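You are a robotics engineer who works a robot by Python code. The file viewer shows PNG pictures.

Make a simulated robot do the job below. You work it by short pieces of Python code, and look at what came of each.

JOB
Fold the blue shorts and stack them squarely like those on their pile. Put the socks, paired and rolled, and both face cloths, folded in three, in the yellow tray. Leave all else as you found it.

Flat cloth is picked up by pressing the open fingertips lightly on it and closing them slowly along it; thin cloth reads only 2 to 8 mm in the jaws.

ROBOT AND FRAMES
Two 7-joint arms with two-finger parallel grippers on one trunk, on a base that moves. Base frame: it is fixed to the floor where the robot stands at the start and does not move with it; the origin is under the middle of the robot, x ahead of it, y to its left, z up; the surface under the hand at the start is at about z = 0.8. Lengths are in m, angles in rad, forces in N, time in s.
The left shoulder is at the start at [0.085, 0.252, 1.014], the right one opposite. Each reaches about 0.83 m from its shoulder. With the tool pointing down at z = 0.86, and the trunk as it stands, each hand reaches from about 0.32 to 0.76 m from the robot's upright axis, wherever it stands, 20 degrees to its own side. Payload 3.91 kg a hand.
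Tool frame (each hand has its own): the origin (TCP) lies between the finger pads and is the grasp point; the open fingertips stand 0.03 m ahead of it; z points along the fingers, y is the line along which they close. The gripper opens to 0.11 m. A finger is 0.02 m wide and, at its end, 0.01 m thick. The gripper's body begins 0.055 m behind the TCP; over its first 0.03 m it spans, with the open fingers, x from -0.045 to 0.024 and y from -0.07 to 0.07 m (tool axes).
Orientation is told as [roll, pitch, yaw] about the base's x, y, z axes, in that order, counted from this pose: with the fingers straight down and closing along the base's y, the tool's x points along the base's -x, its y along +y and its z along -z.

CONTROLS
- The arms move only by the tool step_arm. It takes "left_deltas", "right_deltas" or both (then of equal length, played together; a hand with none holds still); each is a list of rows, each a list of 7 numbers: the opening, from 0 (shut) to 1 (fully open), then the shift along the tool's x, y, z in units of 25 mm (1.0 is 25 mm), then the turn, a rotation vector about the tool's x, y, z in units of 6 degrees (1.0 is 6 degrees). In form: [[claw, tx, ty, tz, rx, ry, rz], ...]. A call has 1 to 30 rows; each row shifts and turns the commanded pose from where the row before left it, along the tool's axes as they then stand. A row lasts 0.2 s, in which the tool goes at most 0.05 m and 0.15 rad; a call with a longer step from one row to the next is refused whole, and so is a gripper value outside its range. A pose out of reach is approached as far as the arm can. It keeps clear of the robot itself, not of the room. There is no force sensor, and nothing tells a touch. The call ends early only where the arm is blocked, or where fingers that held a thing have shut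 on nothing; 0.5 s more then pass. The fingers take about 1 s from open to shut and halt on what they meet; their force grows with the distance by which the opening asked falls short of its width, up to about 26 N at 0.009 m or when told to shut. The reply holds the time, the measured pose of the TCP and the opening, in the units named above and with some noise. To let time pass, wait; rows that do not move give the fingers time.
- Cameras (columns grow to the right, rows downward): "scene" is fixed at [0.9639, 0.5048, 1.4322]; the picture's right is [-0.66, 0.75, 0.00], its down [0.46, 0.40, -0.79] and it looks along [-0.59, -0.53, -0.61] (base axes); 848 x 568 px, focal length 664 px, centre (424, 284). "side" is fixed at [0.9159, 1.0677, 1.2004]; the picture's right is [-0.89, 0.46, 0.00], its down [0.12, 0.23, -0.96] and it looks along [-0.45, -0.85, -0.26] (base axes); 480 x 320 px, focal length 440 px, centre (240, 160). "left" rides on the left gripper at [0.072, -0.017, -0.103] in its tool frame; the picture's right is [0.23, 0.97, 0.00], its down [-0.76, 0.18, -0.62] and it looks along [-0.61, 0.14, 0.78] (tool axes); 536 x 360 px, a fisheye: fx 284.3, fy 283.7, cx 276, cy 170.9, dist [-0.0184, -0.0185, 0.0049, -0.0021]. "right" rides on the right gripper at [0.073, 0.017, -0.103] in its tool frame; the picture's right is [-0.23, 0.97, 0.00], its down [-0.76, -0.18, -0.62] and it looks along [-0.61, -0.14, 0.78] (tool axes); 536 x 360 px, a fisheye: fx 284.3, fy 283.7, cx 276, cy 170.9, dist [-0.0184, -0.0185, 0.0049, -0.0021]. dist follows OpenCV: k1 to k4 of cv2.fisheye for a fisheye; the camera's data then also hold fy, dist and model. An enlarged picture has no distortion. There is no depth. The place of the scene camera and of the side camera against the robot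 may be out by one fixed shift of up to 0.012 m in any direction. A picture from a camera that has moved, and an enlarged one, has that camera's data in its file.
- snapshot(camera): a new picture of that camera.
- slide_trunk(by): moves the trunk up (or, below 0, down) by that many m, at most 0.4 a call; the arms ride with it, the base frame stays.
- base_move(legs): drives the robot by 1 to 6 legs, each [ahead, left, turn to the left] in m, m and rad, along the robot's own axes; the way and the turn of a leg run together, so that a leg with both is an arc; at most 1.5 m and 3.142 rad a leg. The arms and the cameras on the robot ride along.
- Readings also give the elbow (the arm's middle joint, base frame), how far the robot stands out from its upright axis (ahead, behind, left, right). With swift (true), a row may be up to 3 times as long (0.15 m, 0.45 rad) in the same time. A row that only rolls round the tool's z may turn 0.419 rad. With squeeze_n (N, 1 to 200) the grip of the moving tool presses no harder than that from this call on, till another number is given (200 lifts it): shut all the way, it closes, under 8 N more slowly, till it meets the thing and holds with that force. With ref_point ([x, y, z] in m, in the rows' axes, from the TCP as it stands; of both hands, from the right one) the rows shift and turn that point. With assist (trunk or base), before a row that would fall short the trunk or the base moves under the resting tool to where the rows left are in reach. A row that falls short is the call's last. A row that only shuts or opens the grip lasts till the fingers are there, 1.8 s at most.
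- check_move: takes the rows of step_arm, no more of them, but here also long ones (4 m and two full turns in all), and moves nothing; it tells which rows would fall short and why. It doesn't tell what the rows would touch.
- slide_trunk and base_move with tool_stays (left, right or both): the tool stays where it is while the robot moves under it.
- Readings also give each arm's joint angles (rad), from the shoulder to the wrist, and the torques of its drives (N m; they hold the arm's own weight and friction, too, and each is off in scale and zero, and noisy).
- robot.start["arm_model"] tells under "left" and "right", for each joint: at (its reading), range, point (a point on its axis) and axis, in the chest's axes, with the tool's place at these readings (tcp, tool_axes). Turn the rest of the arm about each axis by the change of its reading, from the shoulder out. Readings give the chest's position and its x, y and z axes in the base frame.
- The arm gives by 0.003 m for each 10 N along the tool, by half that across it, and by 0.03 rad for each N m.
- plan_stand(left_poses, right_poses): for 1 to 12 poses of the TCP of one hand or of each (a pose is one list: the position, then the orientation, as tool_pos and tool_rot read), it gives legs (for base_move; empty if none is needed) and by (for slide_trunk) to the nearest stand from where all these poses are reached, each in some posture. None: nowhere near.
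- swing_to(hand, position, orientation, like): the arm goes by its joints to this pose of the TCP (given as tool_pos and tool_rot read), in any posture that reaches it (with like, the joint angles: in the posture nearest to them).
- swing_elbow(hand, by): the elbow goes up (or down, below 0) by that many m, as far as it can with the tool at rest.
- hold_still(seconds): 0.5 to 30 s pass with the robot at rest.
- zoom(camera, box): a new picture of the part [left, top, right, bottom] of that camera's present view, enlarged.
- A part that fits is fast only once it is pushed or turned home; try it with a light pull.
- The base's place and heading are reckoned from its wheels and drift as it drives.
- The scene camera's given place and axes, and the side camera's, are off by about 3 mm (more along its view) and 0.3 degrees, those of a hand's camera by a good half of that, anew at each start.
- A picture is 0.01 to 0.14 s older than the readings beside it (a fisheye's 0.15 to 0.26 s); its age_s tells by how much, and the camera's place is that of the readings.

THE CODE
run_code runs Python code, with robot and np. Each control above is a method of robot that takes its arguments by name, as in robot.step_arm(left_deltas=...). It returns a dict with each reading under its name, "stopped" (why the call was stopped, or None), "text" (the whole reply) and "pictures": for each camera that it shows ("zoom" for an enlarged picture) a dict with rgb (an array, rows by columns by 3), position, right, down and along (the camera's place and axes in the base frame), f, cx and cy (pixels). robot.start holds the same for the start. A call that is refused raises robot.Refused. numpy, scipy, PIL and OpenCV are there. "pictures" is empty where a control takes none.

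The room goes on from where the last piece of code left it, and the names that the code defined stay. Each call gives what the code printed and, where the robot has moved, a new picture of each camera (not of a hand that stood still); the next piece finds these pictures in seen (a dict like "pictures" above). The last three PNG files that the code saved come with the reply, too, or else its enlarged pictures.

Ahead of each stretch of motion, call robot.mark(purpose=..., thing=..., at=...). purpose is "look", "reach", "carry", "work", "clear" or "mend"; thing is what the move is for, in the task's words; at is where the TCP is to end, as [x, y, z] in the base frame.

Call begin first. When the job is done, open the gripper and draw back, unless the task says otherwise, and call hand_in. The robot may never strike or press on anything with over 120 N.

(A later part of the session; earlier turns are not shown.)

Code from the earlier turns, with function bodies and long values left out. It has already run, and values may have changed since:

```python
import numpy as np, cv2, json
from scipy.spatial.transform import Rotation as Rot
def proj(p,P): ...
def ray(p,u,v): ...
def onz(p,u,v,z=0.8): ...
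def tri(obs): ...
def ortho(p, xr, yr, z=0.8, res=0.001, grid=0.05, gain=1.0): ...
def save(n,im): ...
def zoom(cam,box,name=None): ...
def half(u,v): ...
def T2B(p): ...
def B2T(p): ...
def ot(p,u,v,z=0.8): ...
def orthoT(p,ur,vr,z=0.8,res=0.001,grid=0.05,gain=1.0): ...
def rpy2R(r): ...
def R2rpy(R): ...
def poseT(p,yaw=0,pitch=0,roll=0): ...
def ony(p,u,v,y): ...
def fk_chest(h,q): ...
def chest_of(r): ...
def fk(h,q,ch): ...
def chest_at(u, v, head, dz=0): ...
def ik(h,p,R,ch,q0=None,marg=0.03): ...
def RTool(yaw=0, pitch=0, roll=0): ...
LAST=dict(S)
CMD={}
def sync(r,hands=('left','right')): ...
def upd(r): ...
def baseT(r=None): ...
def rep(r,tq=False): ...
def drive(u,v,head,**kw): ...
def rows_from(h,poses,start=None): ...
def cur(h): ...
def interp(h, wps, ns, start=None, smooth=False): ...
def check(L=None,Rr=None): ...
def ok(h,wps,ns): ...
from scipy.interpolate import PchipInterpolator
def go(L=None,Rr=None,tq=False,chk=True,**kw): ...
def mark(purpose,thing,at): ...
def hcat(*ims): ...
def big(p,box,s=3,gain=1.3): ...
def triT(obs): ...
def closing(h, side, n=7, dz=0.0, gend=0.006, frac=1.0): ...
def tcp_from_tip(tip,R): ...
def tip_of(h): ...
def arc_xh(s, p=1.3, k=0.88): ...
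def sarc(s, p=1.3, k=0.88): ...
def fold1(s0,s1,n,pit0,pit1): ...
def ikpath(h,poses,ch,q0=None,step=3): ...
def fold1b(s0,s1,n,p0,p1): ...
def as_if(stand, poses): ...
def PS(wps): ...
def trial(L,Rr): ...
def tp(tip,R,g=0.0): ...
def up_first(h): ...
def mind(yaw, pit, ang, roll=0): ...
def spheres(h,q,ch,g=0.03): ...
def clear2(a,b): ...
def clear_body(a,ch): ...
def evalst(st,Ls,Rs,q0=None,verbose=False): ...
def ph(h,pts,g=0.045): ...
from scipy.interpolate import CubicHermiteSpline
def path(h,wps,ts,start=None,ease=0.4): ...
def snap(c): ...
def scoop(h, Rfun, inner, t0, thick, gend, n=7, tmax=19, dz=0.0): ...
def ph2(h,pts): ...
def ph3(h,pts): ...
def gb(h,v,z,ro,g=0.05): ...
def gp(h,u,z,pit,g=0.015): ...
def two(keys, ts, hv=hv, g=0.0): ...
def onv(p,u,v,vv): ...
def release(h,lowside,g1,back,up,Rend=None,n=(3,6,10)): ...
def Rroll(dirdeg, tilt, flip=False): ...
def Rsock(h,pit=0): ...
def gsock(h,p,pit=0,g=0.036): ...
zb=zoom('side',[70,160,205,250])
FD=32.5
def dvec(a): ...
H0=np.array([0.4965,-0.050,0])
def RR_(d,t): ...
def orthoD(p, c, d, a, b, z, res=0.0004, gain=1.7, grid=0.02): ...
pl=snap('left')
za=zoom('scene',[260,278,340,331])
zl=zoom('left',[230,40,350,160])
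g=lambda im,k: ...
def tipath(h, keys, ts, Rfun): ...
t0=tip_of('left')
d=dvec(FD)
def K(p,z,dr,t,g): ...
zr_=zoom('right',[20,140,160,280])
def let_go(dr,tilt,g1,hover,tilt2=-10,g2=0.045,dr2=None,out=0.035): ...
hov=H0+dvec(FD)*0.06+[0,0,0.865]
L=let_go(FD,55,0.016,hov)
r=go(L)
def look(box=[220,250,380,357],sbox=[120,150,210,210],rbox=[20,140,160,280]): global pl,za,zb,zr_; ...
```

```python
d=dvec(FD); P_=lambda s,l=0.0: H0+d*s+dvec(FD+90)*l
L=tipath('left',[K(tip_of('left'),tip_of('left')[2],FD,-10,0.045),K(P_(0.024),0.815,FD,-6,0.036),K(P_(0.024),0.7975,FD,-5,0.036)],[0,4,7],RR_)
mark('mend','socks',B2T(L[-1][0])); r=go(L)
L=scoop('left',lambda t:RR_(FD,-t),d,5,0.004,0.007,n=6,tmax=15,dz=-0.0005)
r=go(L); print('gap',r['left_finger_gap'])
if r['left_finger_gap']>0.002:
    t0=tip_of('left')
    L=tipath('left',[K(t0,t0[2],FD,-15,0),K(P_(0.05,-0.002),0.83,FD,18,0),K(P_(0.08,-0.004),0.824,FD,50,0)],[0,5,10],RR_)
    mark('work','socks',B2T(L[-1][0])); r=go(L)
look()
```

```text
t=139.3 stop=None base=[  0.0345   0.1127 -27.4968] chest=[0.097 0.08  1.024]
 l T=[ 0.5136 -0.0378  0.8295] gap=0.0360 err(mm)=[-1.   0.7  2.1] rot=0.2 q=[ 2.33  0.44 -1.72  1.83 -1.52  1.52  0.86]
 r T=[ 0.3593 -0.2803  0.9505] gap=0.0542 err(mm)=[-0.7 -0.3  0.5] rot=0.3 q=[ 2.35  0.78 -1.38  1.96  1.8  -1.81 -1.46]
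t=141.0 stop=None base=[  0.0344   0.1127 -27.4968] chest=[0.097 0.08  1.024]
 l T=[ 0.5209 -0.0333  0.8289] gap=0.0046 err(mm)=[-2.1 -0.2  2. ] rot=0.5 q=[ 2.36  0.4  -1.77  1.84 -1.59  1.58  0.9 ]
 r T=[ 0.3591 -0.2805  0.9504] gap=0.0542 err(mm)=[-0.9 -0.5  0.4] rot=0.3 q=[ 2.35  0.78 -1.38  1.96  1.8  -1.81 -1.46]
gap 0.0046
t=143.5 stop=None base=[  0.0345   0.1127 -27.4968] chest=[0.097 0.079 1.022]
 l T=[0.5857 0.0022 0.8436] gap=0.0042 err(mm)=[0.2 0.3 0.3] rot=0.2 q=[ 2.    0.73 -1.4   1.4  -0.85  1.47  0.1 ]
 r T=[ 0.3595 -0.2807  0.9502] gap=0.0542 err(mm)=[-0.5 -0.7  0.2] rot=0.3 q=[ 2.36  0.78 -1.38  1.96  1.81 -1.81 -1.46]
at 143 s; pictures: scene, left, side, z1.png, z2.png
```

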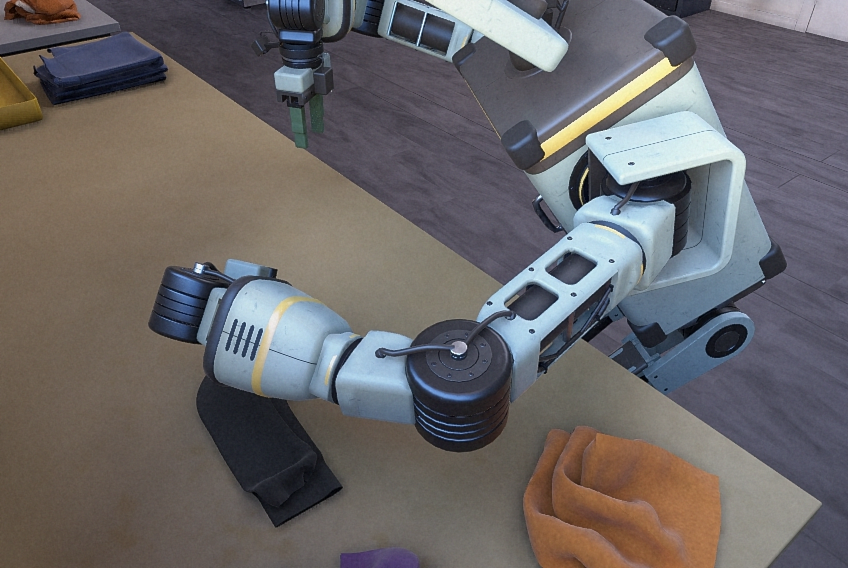

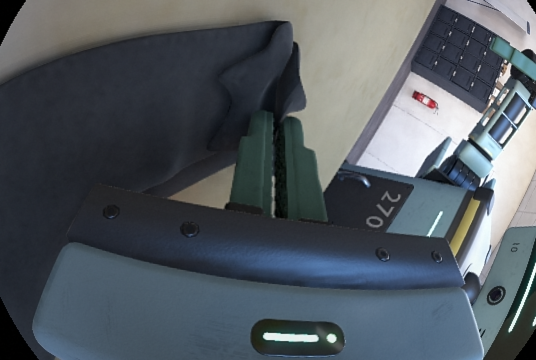

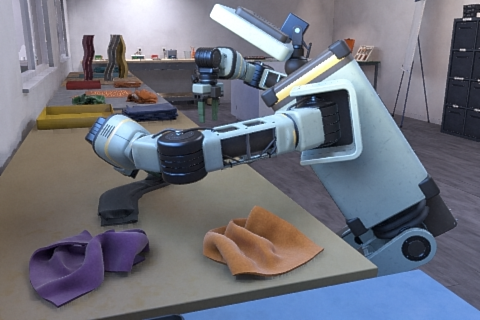

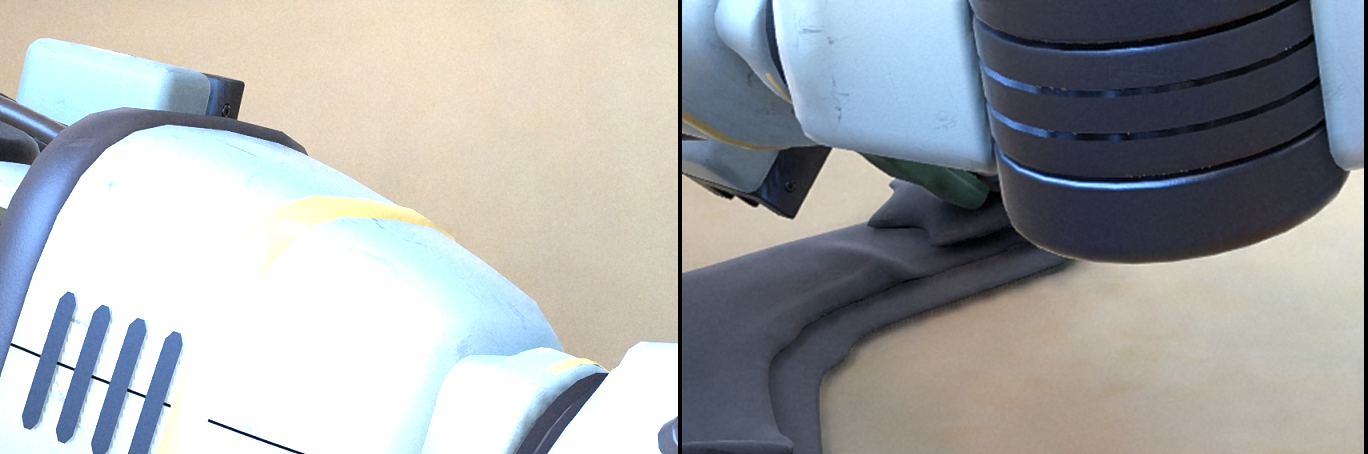

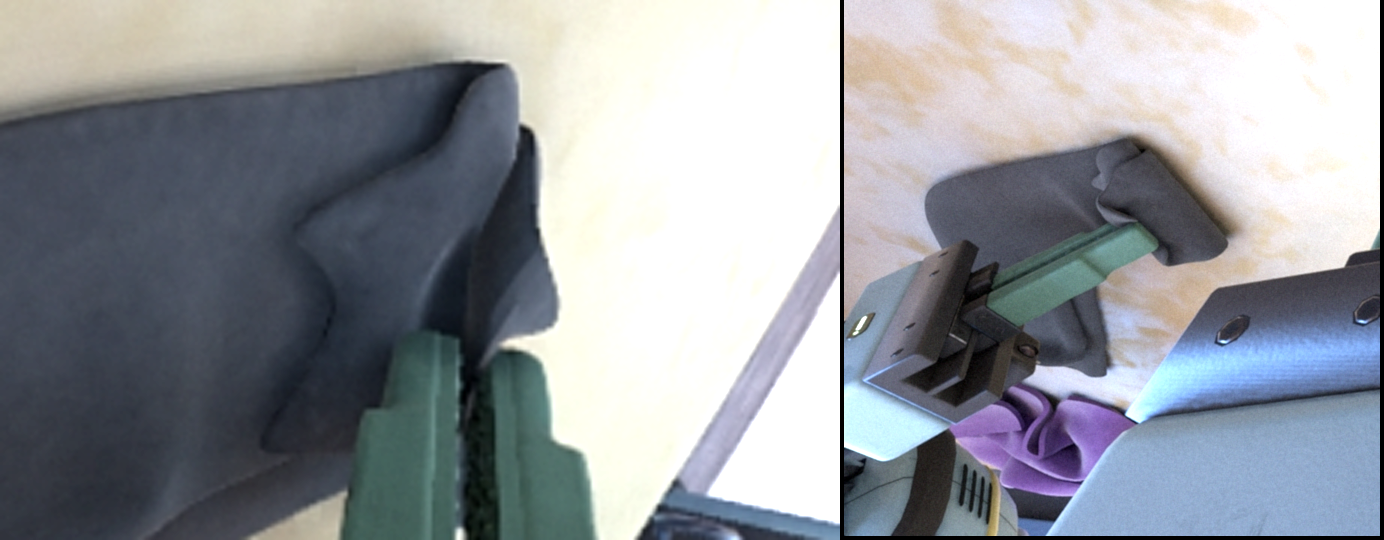

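```python
t0=tip_of('left')
L=tipath('left',[K(t0,t0[2],FD,50,0),K(P_(0.093,-0.004),0.821,FD,50,0)],[0,2],RR_)
mark('work','socks',B2T(L[-1][0])); r=go(L)
t0=tip_of('left')
L=tipath('left',[K(t0,t0[2],FD,50,0.004),K(P_(0.097,-0.004),0.819,FD,30,0.02),K(P_(0.104,-0.004),0.813,FD,8,0.032),K(P_(0.104,-0.004),0.806,FD,-2,0.032)],[0,3,6,9],RR_)
r=go(L,tq=True)
look()
```

```text
t=144.2 stop=None base=[  0.0344   0.1127 -27.4968] chest=[0.097 0.079 1.022]
 l T=[0.5964 0.0093 0.8402] gap=0.0042 err(mm)=[-0.   0.3 -0.1] rot=0.2 q=[ 1.99  0.73 -1.4   1.36 -0.85  1.5   0.07]
 r T=[ 0.3596 -0.2806  0.9502] gap=0.0542 err(mm)=[-0.4 -0.6  0.2] rot=0.3 q=[ 2.36  0.78 -1.38  1.96  1.81 -1.81 -1.46]
t=146.4 stop=None base=[  0.0344   0.1127 -27.4968] chest=[0.096 0.08  1.025]
 l T=[0.5846 0.0017 0.8372] gap=0.0322 err(mm)=[-0.8 -0.2  1.2] rot=0.2 q=[ 2.3   0.6  -1.68  1.73 -1.51  1.53  0.6 ] tq=[17.49, 0.61, 6.0, -0.65, -0.16, 0.34, 0.34]
 r T=[ 0.3593 -0.2806  0.9503] gap=0.0542 err(mm)=[-0.7 -0.6  0.3] rot=0.3 q=[ 2.35  0.78 -1.38  1.96  1.8  -1.8  -1.46] tq=[16.54, 0.14, 6.85, -2.22, -0.18, 0.06, -0.02]
at 146 s; pictures: scene, left, side, z1.png, z2.png
```

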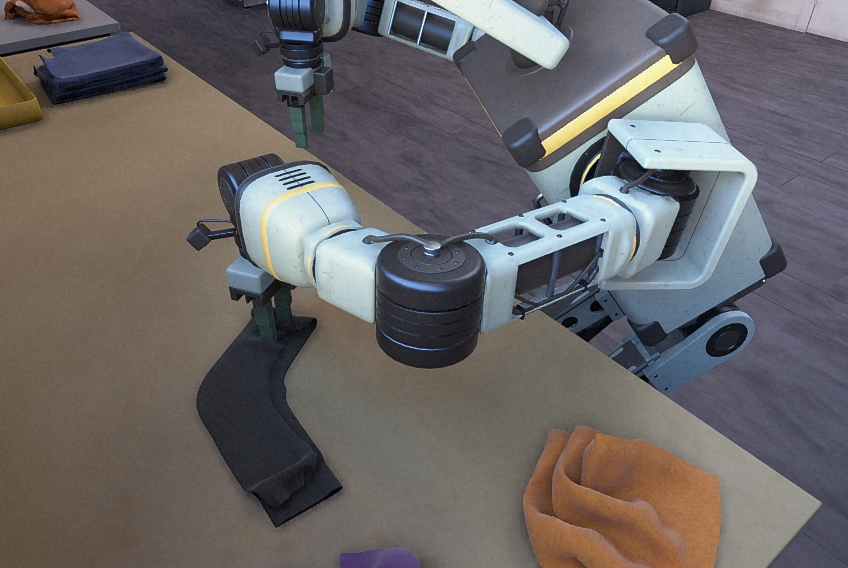

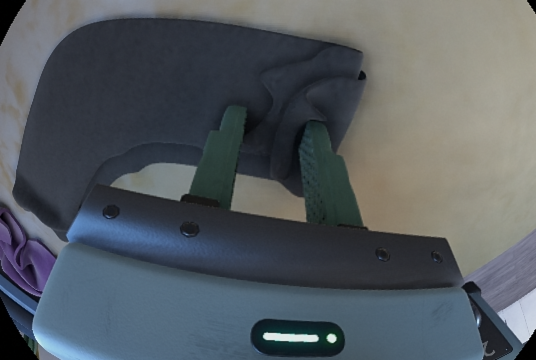

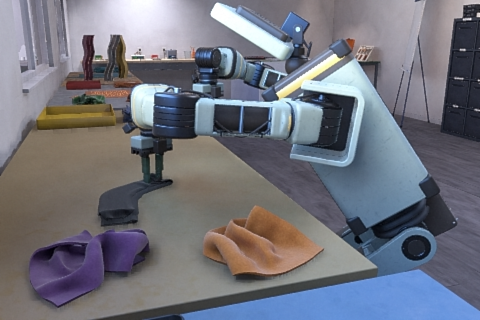

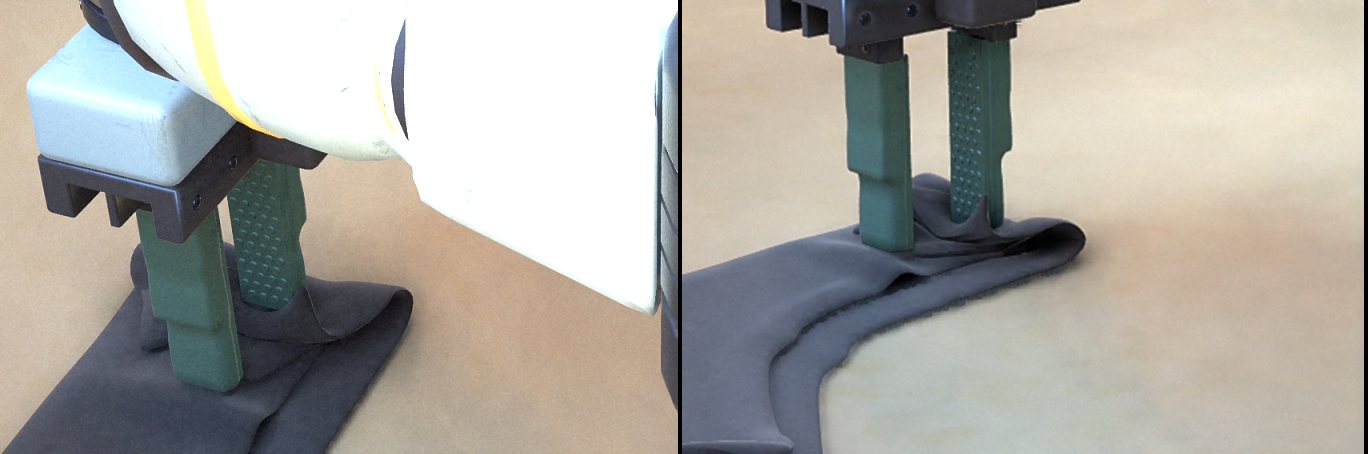

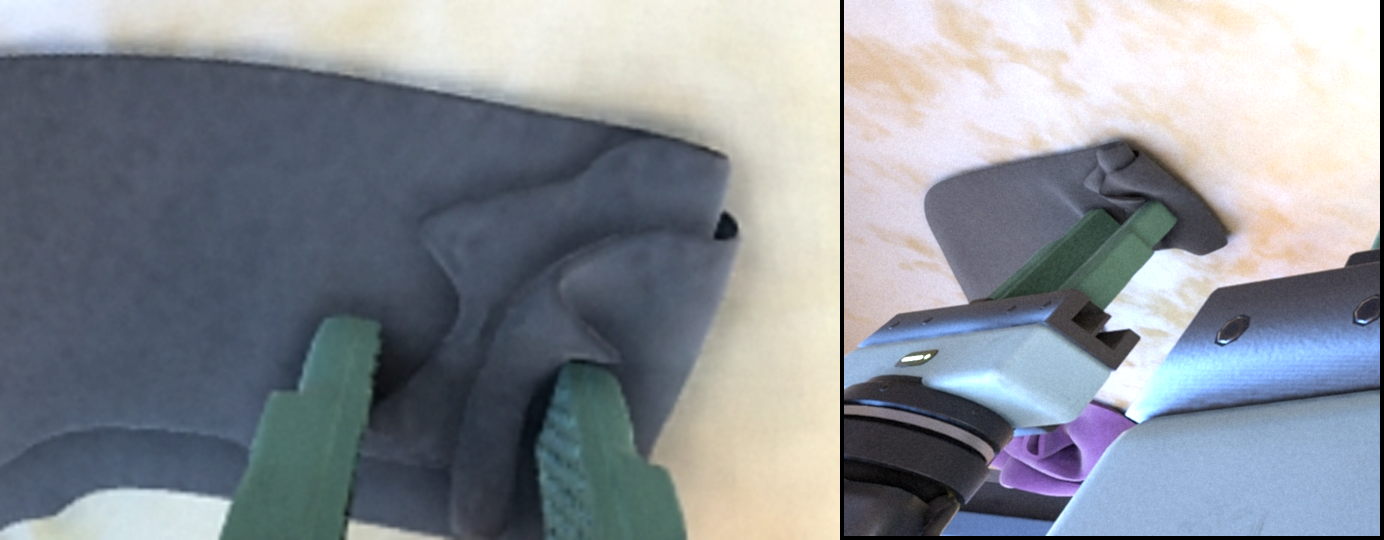

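```python
def cfrom(which,p,z,dr,t,g):
    # tip centre from a finger edge: 'F' front pad edge,'R' rear pad edge,'FO','RO' outer edges
    tr_=np.deg2rad(t); y=dvec(dr)*np.cos(tr_)-np.array([0,0,np.sin(tr_)])
    k={'F':g/2,'R':-g/2,'FO':g/2+0.009,'RO':-g/2-0.009}[which]
    c=np.array([p[0],p[1],z])-k*y
    return (c[0],c[1],c[2],dr,t,g)
def dense(keys,ts):
    # keys: (which,p,z,dir,tilt,gap); linear in the named edge's place for each leg
    out=[]; t0=tip_of('left'); prev=(t0[0],t0[1],t0[2])+tuple(STATE)
    for (w,p,z,dr,t,g),n in zip(keys,ts):
        e0=np.array(prev[:3])+(np.array([0,0,0.])-np.array(cfrom(w,(0,0),0,prev[3],prev[4],prev[5])[:3]))
        for i in range(1,n+1):
            f=i/n; e=e0+(np.array([p[0],p[1],z])-e0)*f
            k=cfrom(w,e,e[2],prev[3]+(dr-prev[3])*f,prev[4]+(t-prev[4])*f,prev[5]+(g-prev[5])*f)
            R=RR_(k[3],k[4]); out.append((T2B(tcp_from_tip(k[:3],R)),R,k[5]))
        prev=k
    return out,list(prev[3:])
STATE=[FD,-2,0.032]
Q=lambda s: P_(s,-0.004)
L,st=dense([('RO',Q(0.079),0.8062,FD,-28,0.015),('RO',Q(0.079),0.8062,FD,-28,0.003),('F',Q(0.091),0.8075,FD,10,0.003),('F',Q(0.091),0.8085,FD,12,0.036),('F',Q(0.091),0.8065,FD,-16,0.036)],[4,2,5,4,4])
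mark('work','socks',B2T(L[-1][0])); r=go(L,tq=True); STATE=st
look()
```

```text
t=150.5 stop=None base=[  0.0344   0.1127 -27.4968] chest=[0.096 0.079 1.024]
 l T=[ 0.5528 -0.0186  0.8331] gap=0.0364 err(mm)=[-1.1 -0.4  2.7] rot=0.4 q=[ 2.36  0.44 -1.78  1.82 -1.64  1.61  0.84] tq=[16.5, 0.92, 4.9, -0.17, -0.39, 0.58, 0.4]
 r T=[ 0.3586 -0.2806  0.9507] gap=0.0542 err(mm)=[-1.4 -0.6  0.7] rot=0.3 q=[ 2.35  0.78 -1.38  1.96  1.8  -1.81 -1.46] tq=[15.98, 0.38, 6.8, -2.36, -0.18, 0.07, -0.04]
at 151 s; pictures: scene, left, side, z1.png, z2.png
```

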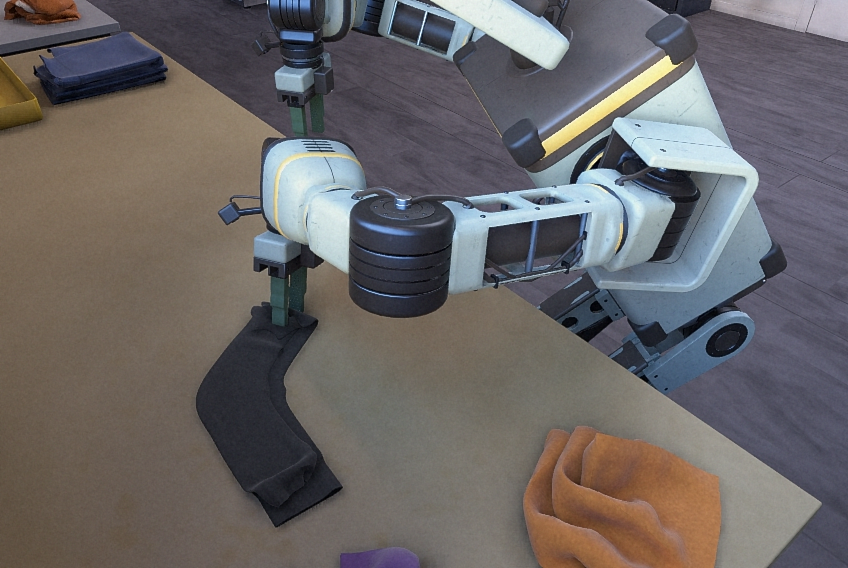

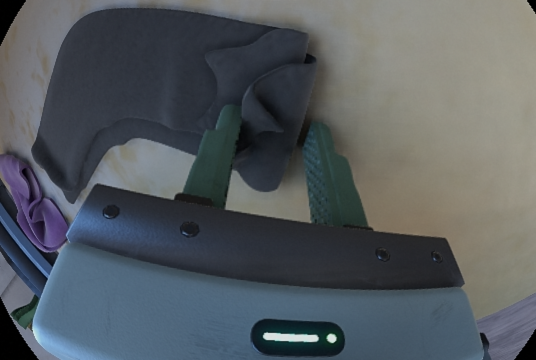

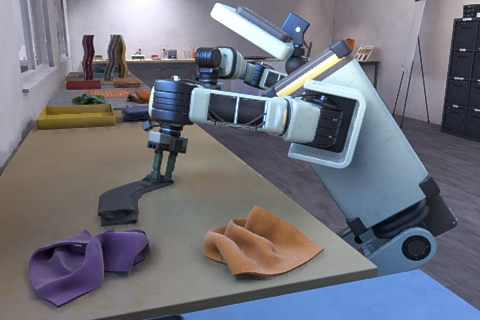

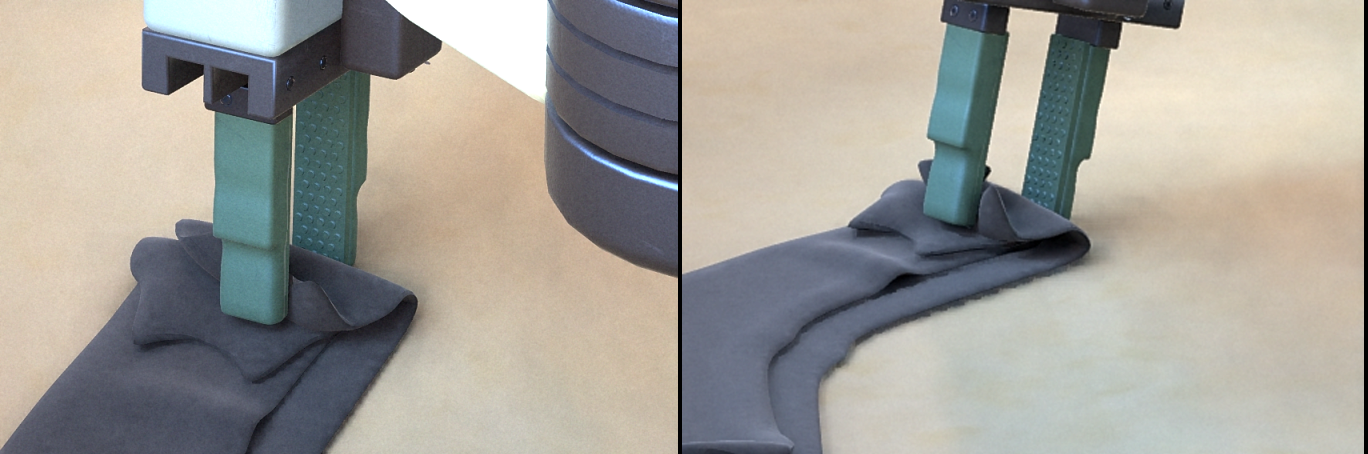

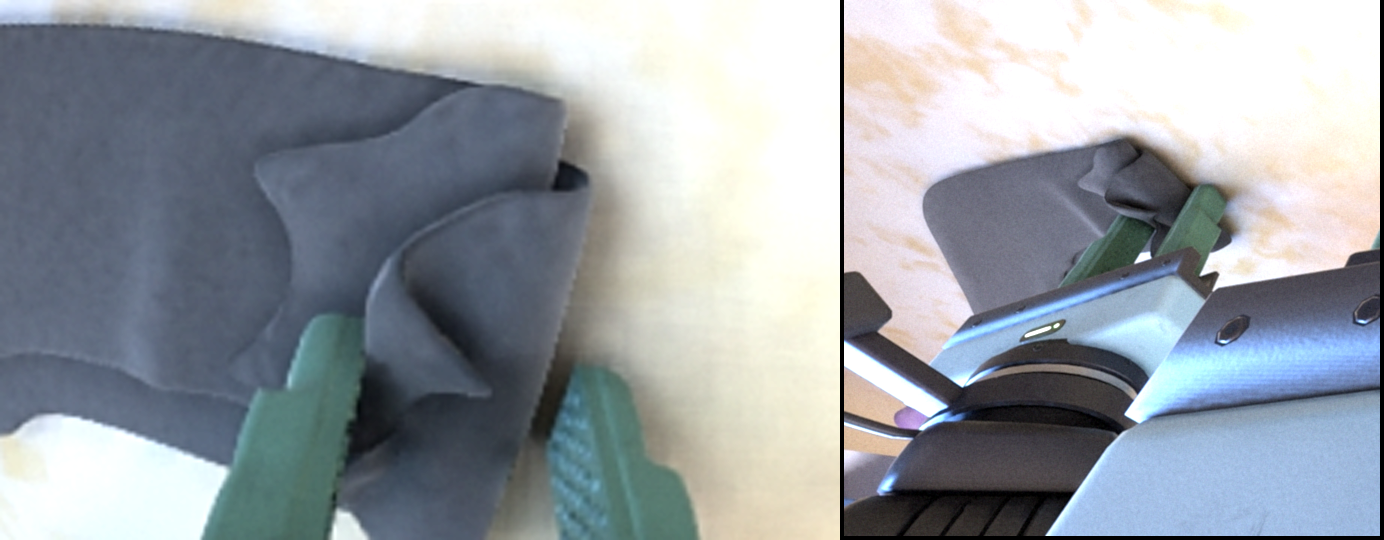

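```python
L,st=dense([('F',Q(0.091),0.8065,FD,-22,0.022),('F',Q(0.091),0.8065,FD,-30,0.012)],[3,3])
L=L+[(L[-1][0],L[-1][1],0.0)]
L=L[:-2]+[L[-1],L[-1]]
mark('work','socks',B2T(L[-1][0])); r=go(L); STATE=[FD,-30,r['left_finger_gap']]
print('gap',r['left_finger_gap'])
look()
```

```text
t=152.1 stop=None base=[  0.0344   0.1127 -27.4968] chest=[0.097 0.079 1.024]
 l T=[ 0.5577 -0.0144  0.8302] gap=0.0073 err(mm)=[-0.7  0.9  0.7] rot=0.2 q=[ 2.4   0.35 -1.87  1.82 -1.74  1.72  0.93]
 r T=[ 0.3594 -0.2806  0.9503] gap=0.0542 err(mm)=[-0.6 -0.6  0.3] rot=0.3 q=[ 2.35  0.78 -1.38  1.96  1.8  -1.81 -1.46]
gap 0.0073
at 152 s; pictures: scene, left, side, z1.png, z2.png
```

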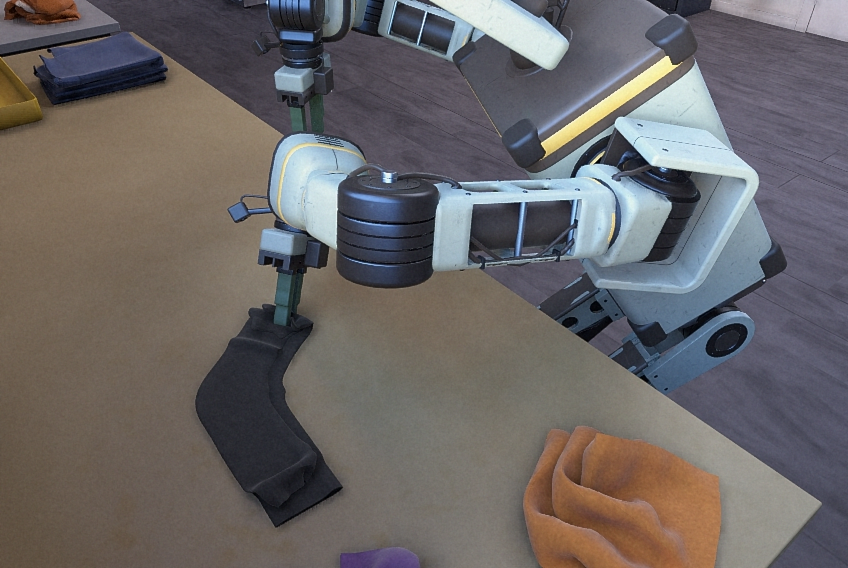

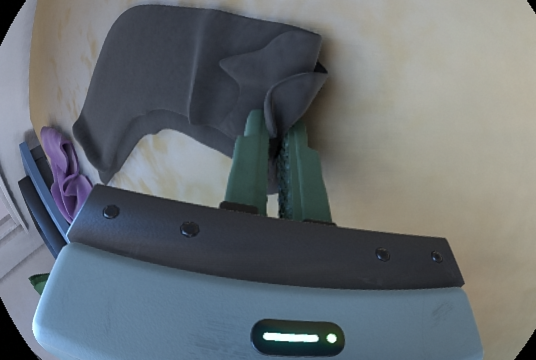

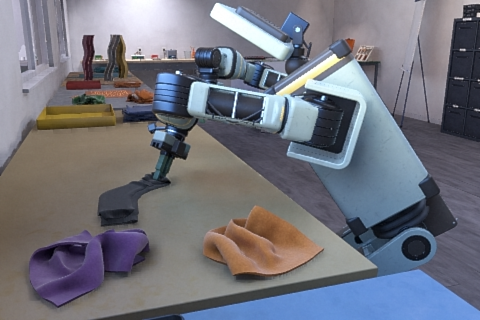

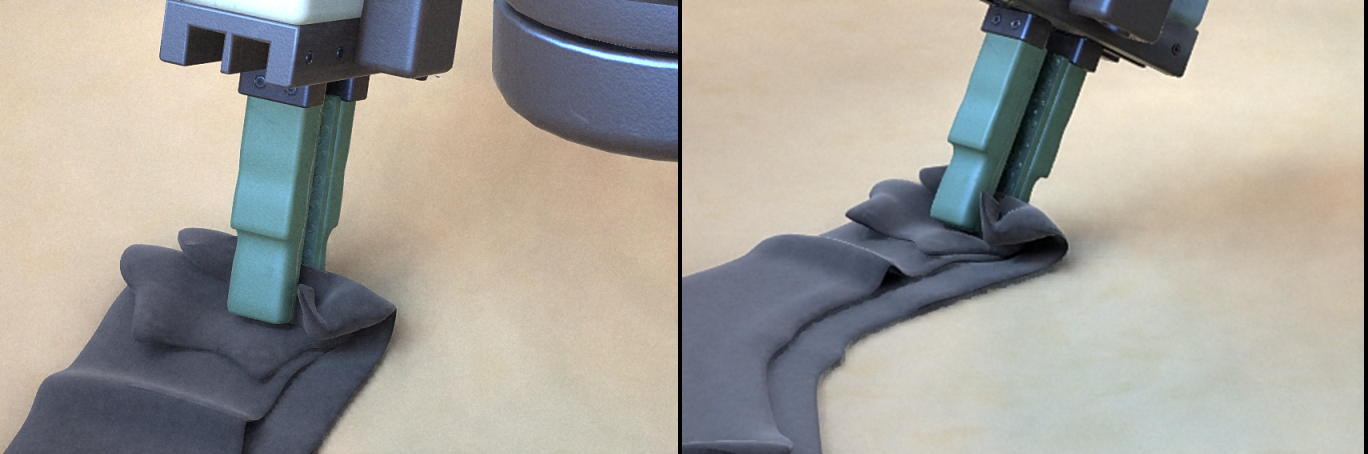

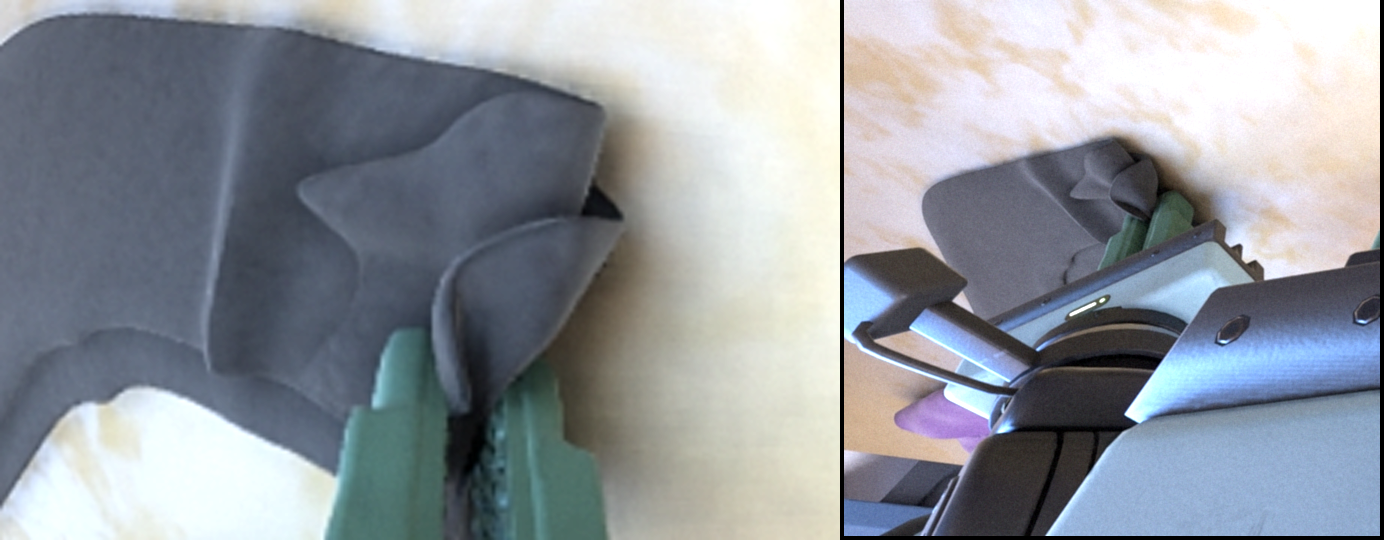

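```python
t0=tip_of('left'); print((t0-H0)@d)
L=tipath('left',[K(t0,t0[2],FD,-30,0),K(Q(0.092),0.835,FD,-5,0),K(Q(0.12),0.846,FD,25,0),K(Q(0.148),0.829,FD,54,0)],[0,4,8,13],RR_)
mark('work','socks',B2T(L[-1][0])); r=go(L); STATE=[FD,54,r['left_finger_gap']]
print(B2T(r['left_elbow']))
look()
```

```text
0.08580384757729342
t=155.2 stop=None base=[  0.0345   0.1127 -27.4968] chest=[0.096 0.08  1.028]
 l T=[0.6434 0.0396 0.8476] gap=0.0070 err(mm)=[-0.5  0.4  1. ] rot=0.3 q=[ 1.98  0.7  -1.37  1.11 -0.8   1.66 -0.08]
 r T=[ 0.3594 -0.2805  0.9503] gap=0.0542 err(mm)=[-0.6 -0.5  0.3] rot=0.3 q=[ 2.34  0.78 -1.39  1.96  1.8  -1.8  -1.46]
[0.55495725 0.34127251 0.967     ]
at 155 s; pictures: scene, left, side, z1.png, z2.png
```

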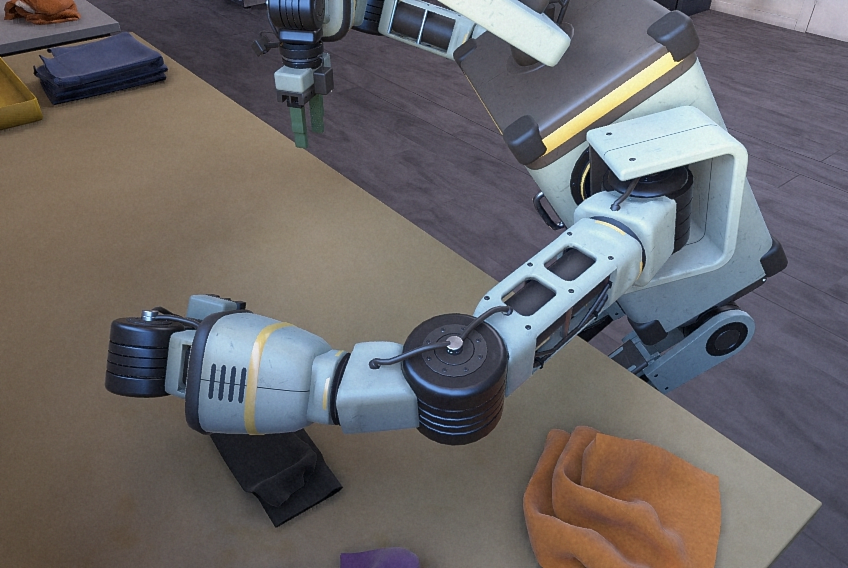

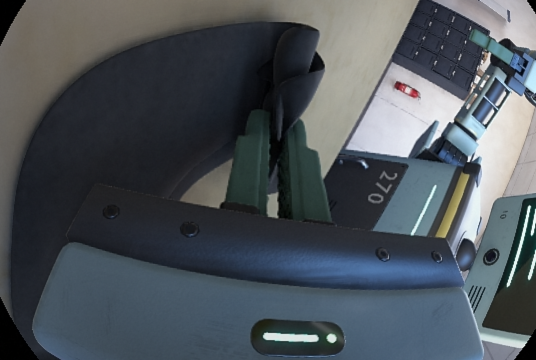

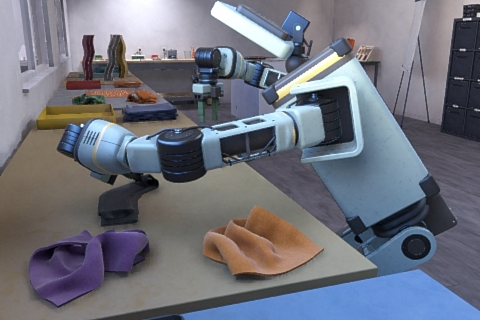

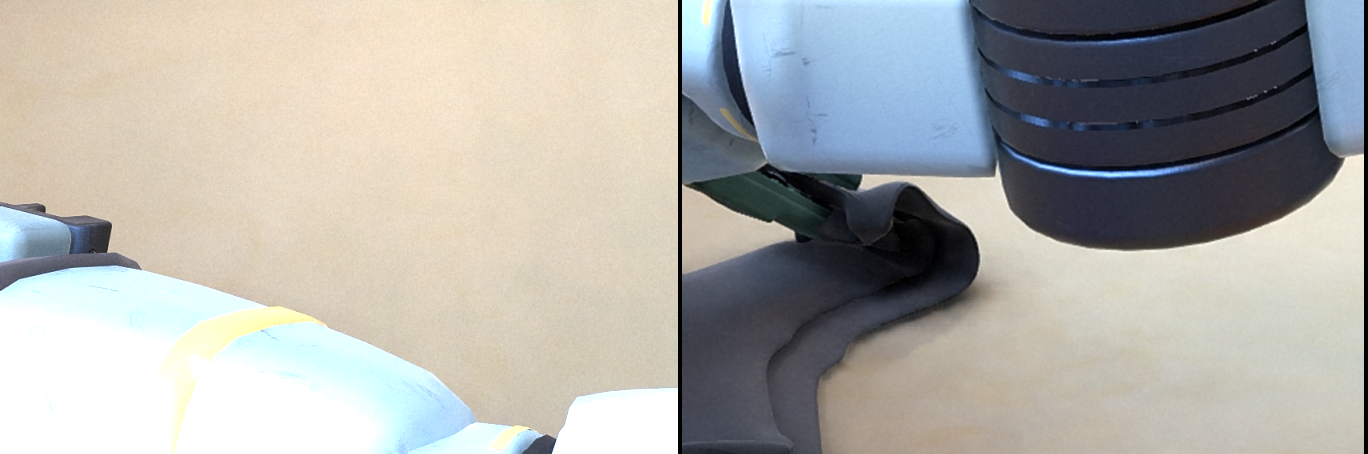

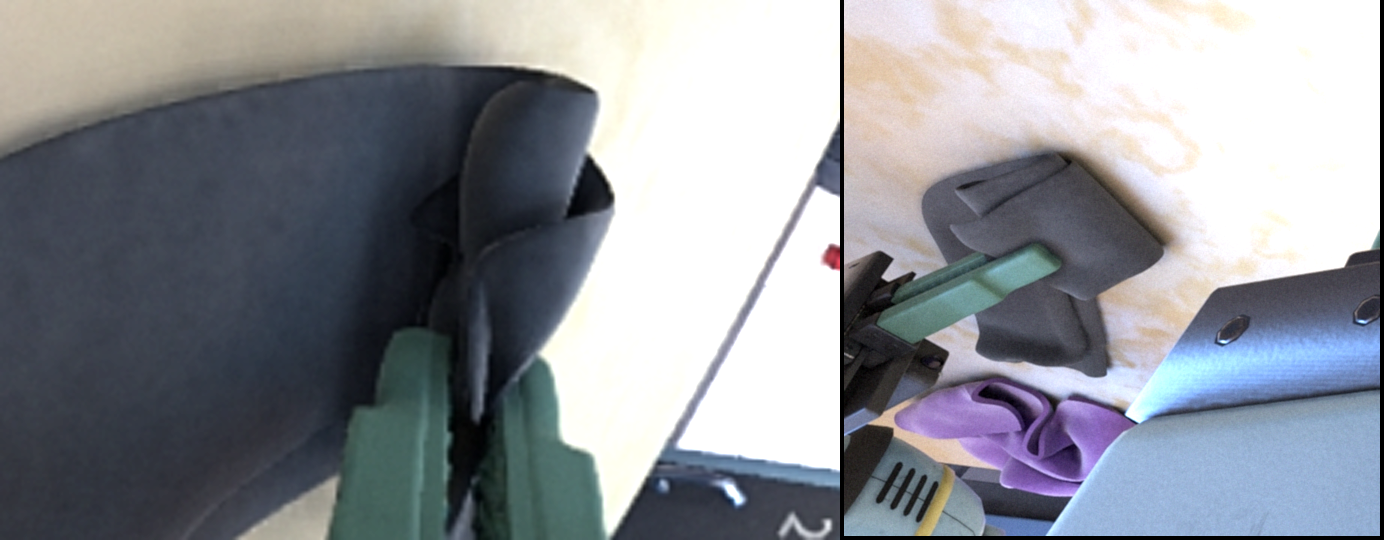

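```python
L,st=dense([('R',Q(0.15),0.831,FD,32,0.022),('R',Q(0.152),0.824,FD,8,0.036),('R',Q(0.152),0.816,FD,-4,0.04),('R',Q(0.135),0.85,FD,-12,0.05),('R',Q(0.112),0.862,FD,-20,0.06)],[3,3,3,3,2])
mark('work','socks',B2T(L[-1][0])); r=go(L); STATE=st
look(box=[190,270,350,377],sbox=[100,155,190,215])
save('z3.png',orthoD(pl,H0,FD,(0.06,0.32),(-0.08,0.14),0.812))
```

```text
t=158.4 stop=None base=[  0.0344   0.1127 -27.4968] chest=[0.096 0.08  1.028]
 l T=[0.6074 0.0172 0.9005] gap=0.0598 err(mm)=[-0.8  0.7  0. ] rot=0.3 q=[ 2.43  0.55 -1.71  1.76 -1.64  1.74  0.65]
 r T=[ 0.3596 -0.2806  0.9502] gap=0.0542 err(mm)=[-0.4 -0.6  0.2] rot=0.3 q=[ 2.34  0.78 -1.39  1.96  1.8  -1.8  -1.46]
at 158 s; pictures: scene, left, side, z1.png, z2.png, z3.png
```

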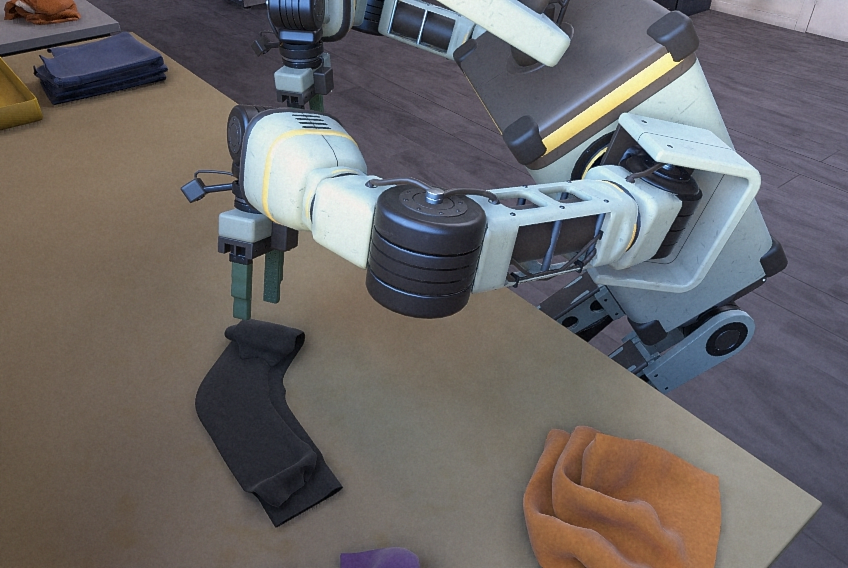

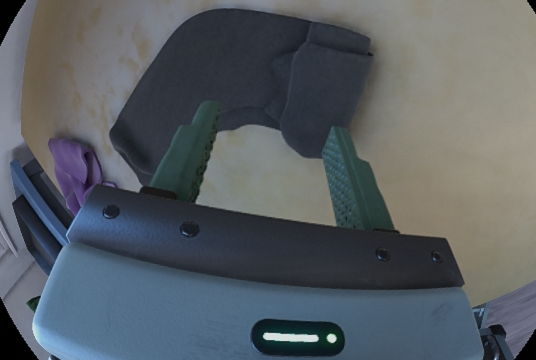

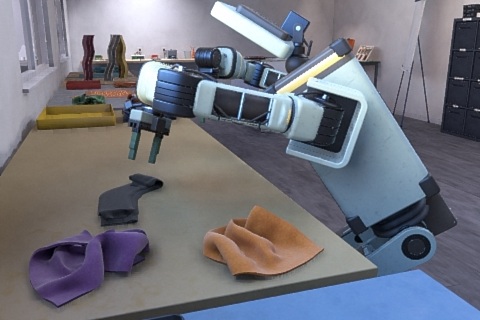

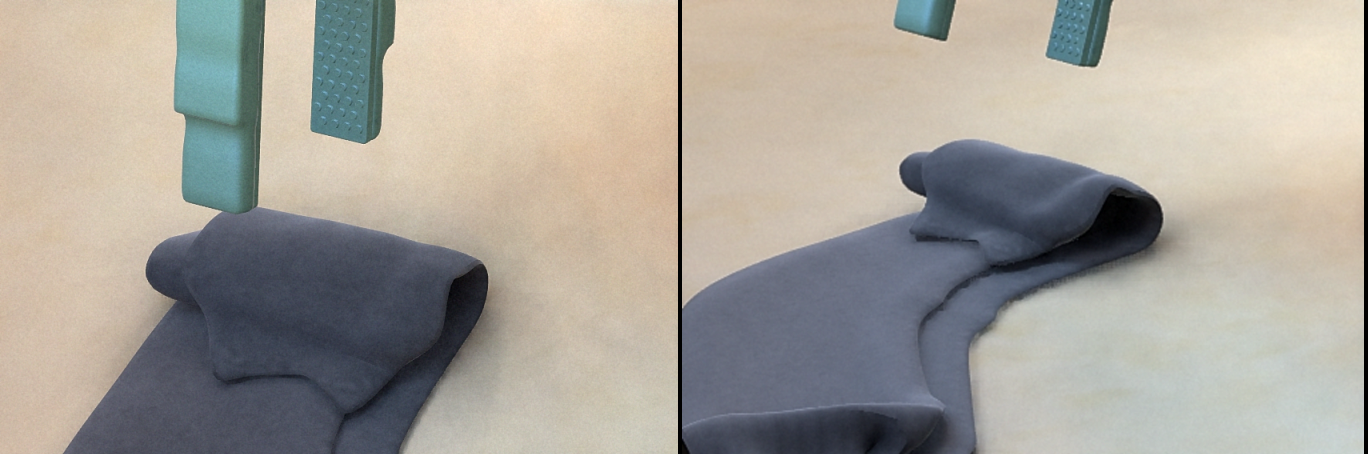

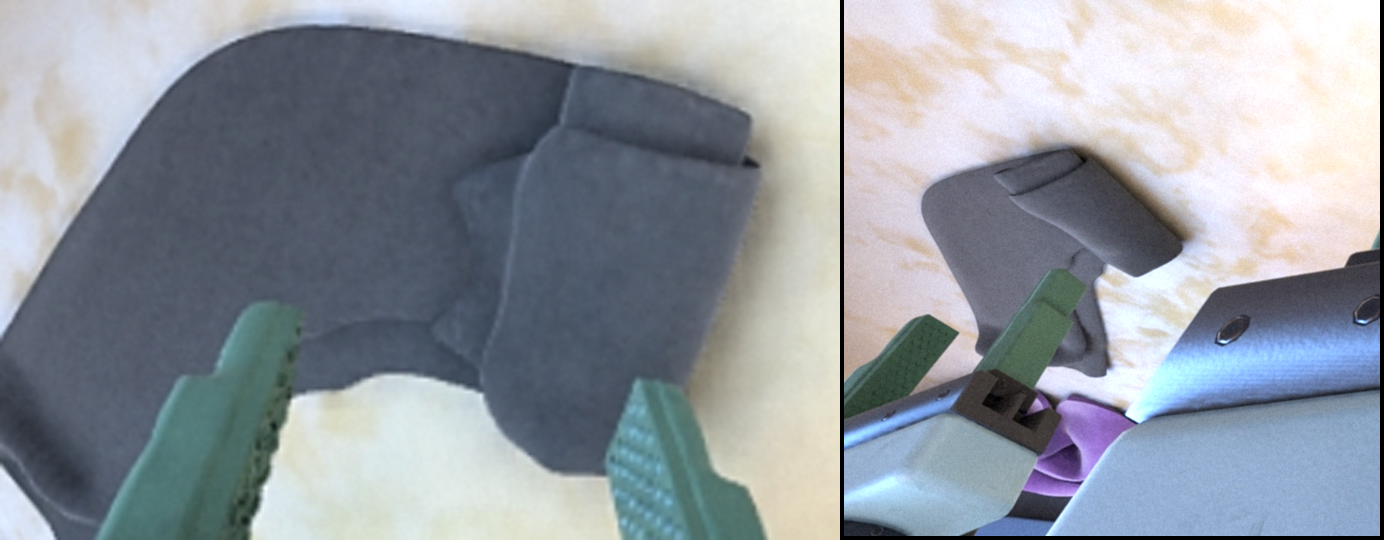

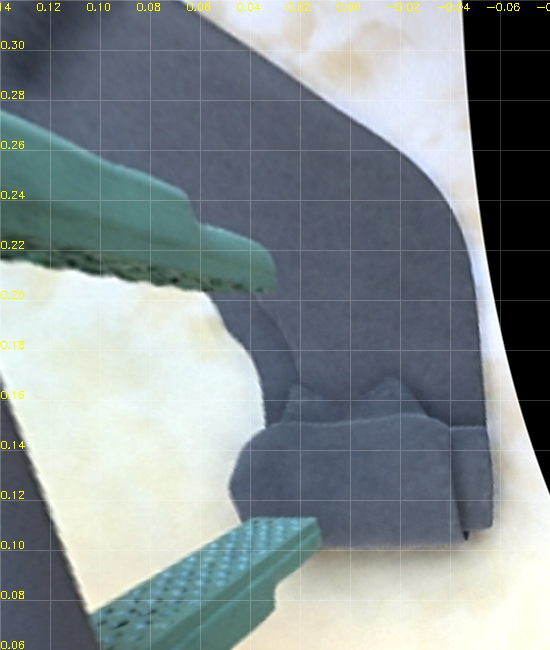

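```python
Q=lambda s,l=-0.004: P_(s,l)
L,st=dense([('F',Q(0.147),0.845,FD,-22,0.058),('F',Q(0.147),0.820,FD,-22,0.058)],[3,4])
mark('reach','socks',B2T(L[-1][0])); r=go(L); STATE=st
L,st=dense([('F',Q(0.147),0.816,FD,-28,0.035),('F',Q(0.147),0.8145,FD,-35,0.022),('F',Q(0.147),0.8155,FD,-35,0.012)],[4,3,2])
mark('work','socks',B2T(L[-1][0])); r=go(L); STATE=st
look(box=[190,270,350,377],sbox=[100,155,190,215])
```

```text
t=160.1 stop=None base=[  0.0344   0.1127 -27.4968] chest=[0.096 0.08  1.028]
 l T=[0.59   0.0059 0.8389] gap=0.0567 err(mm)=[-0.5  0.8  1.9] rot=0.3 q=[ 2.33  0.5  -1.77  1.8  -1.74  1.69  0.76]
 r T=[ 0.3594 -0.2804  0.9504] gap=0.0542 err(mm)=[-0.6 -0.4  0.4] rot=0.3 q=[ 2.34  0.78 -1.39  1.96  1.8  -1.8  -1.46]
t=162.3 stop=None base=[  0.0344   0.1127 -27.4968] chest=[0.096 0.08  1.028]
 l T=[0.6032 0.0141 0.8373] gap=0.0129 err(mm)=[-0.8  0.4  0.7] rot=0.2 q=[ 2.37  0.43 -1.88  1.81 -1.86  1.77  0.83]
 r T=[ 0.3594 -0.2805  0.9506] gap=0.0542 err(mm)=[-0.6 -0.5  0.6] rot=0.3 q=[ 2.34  0.78 -1.39  1.96  1.8  -1.8  -1.46]
at 162 s; pictures: scene, left, side, z1.png, z2.png
```

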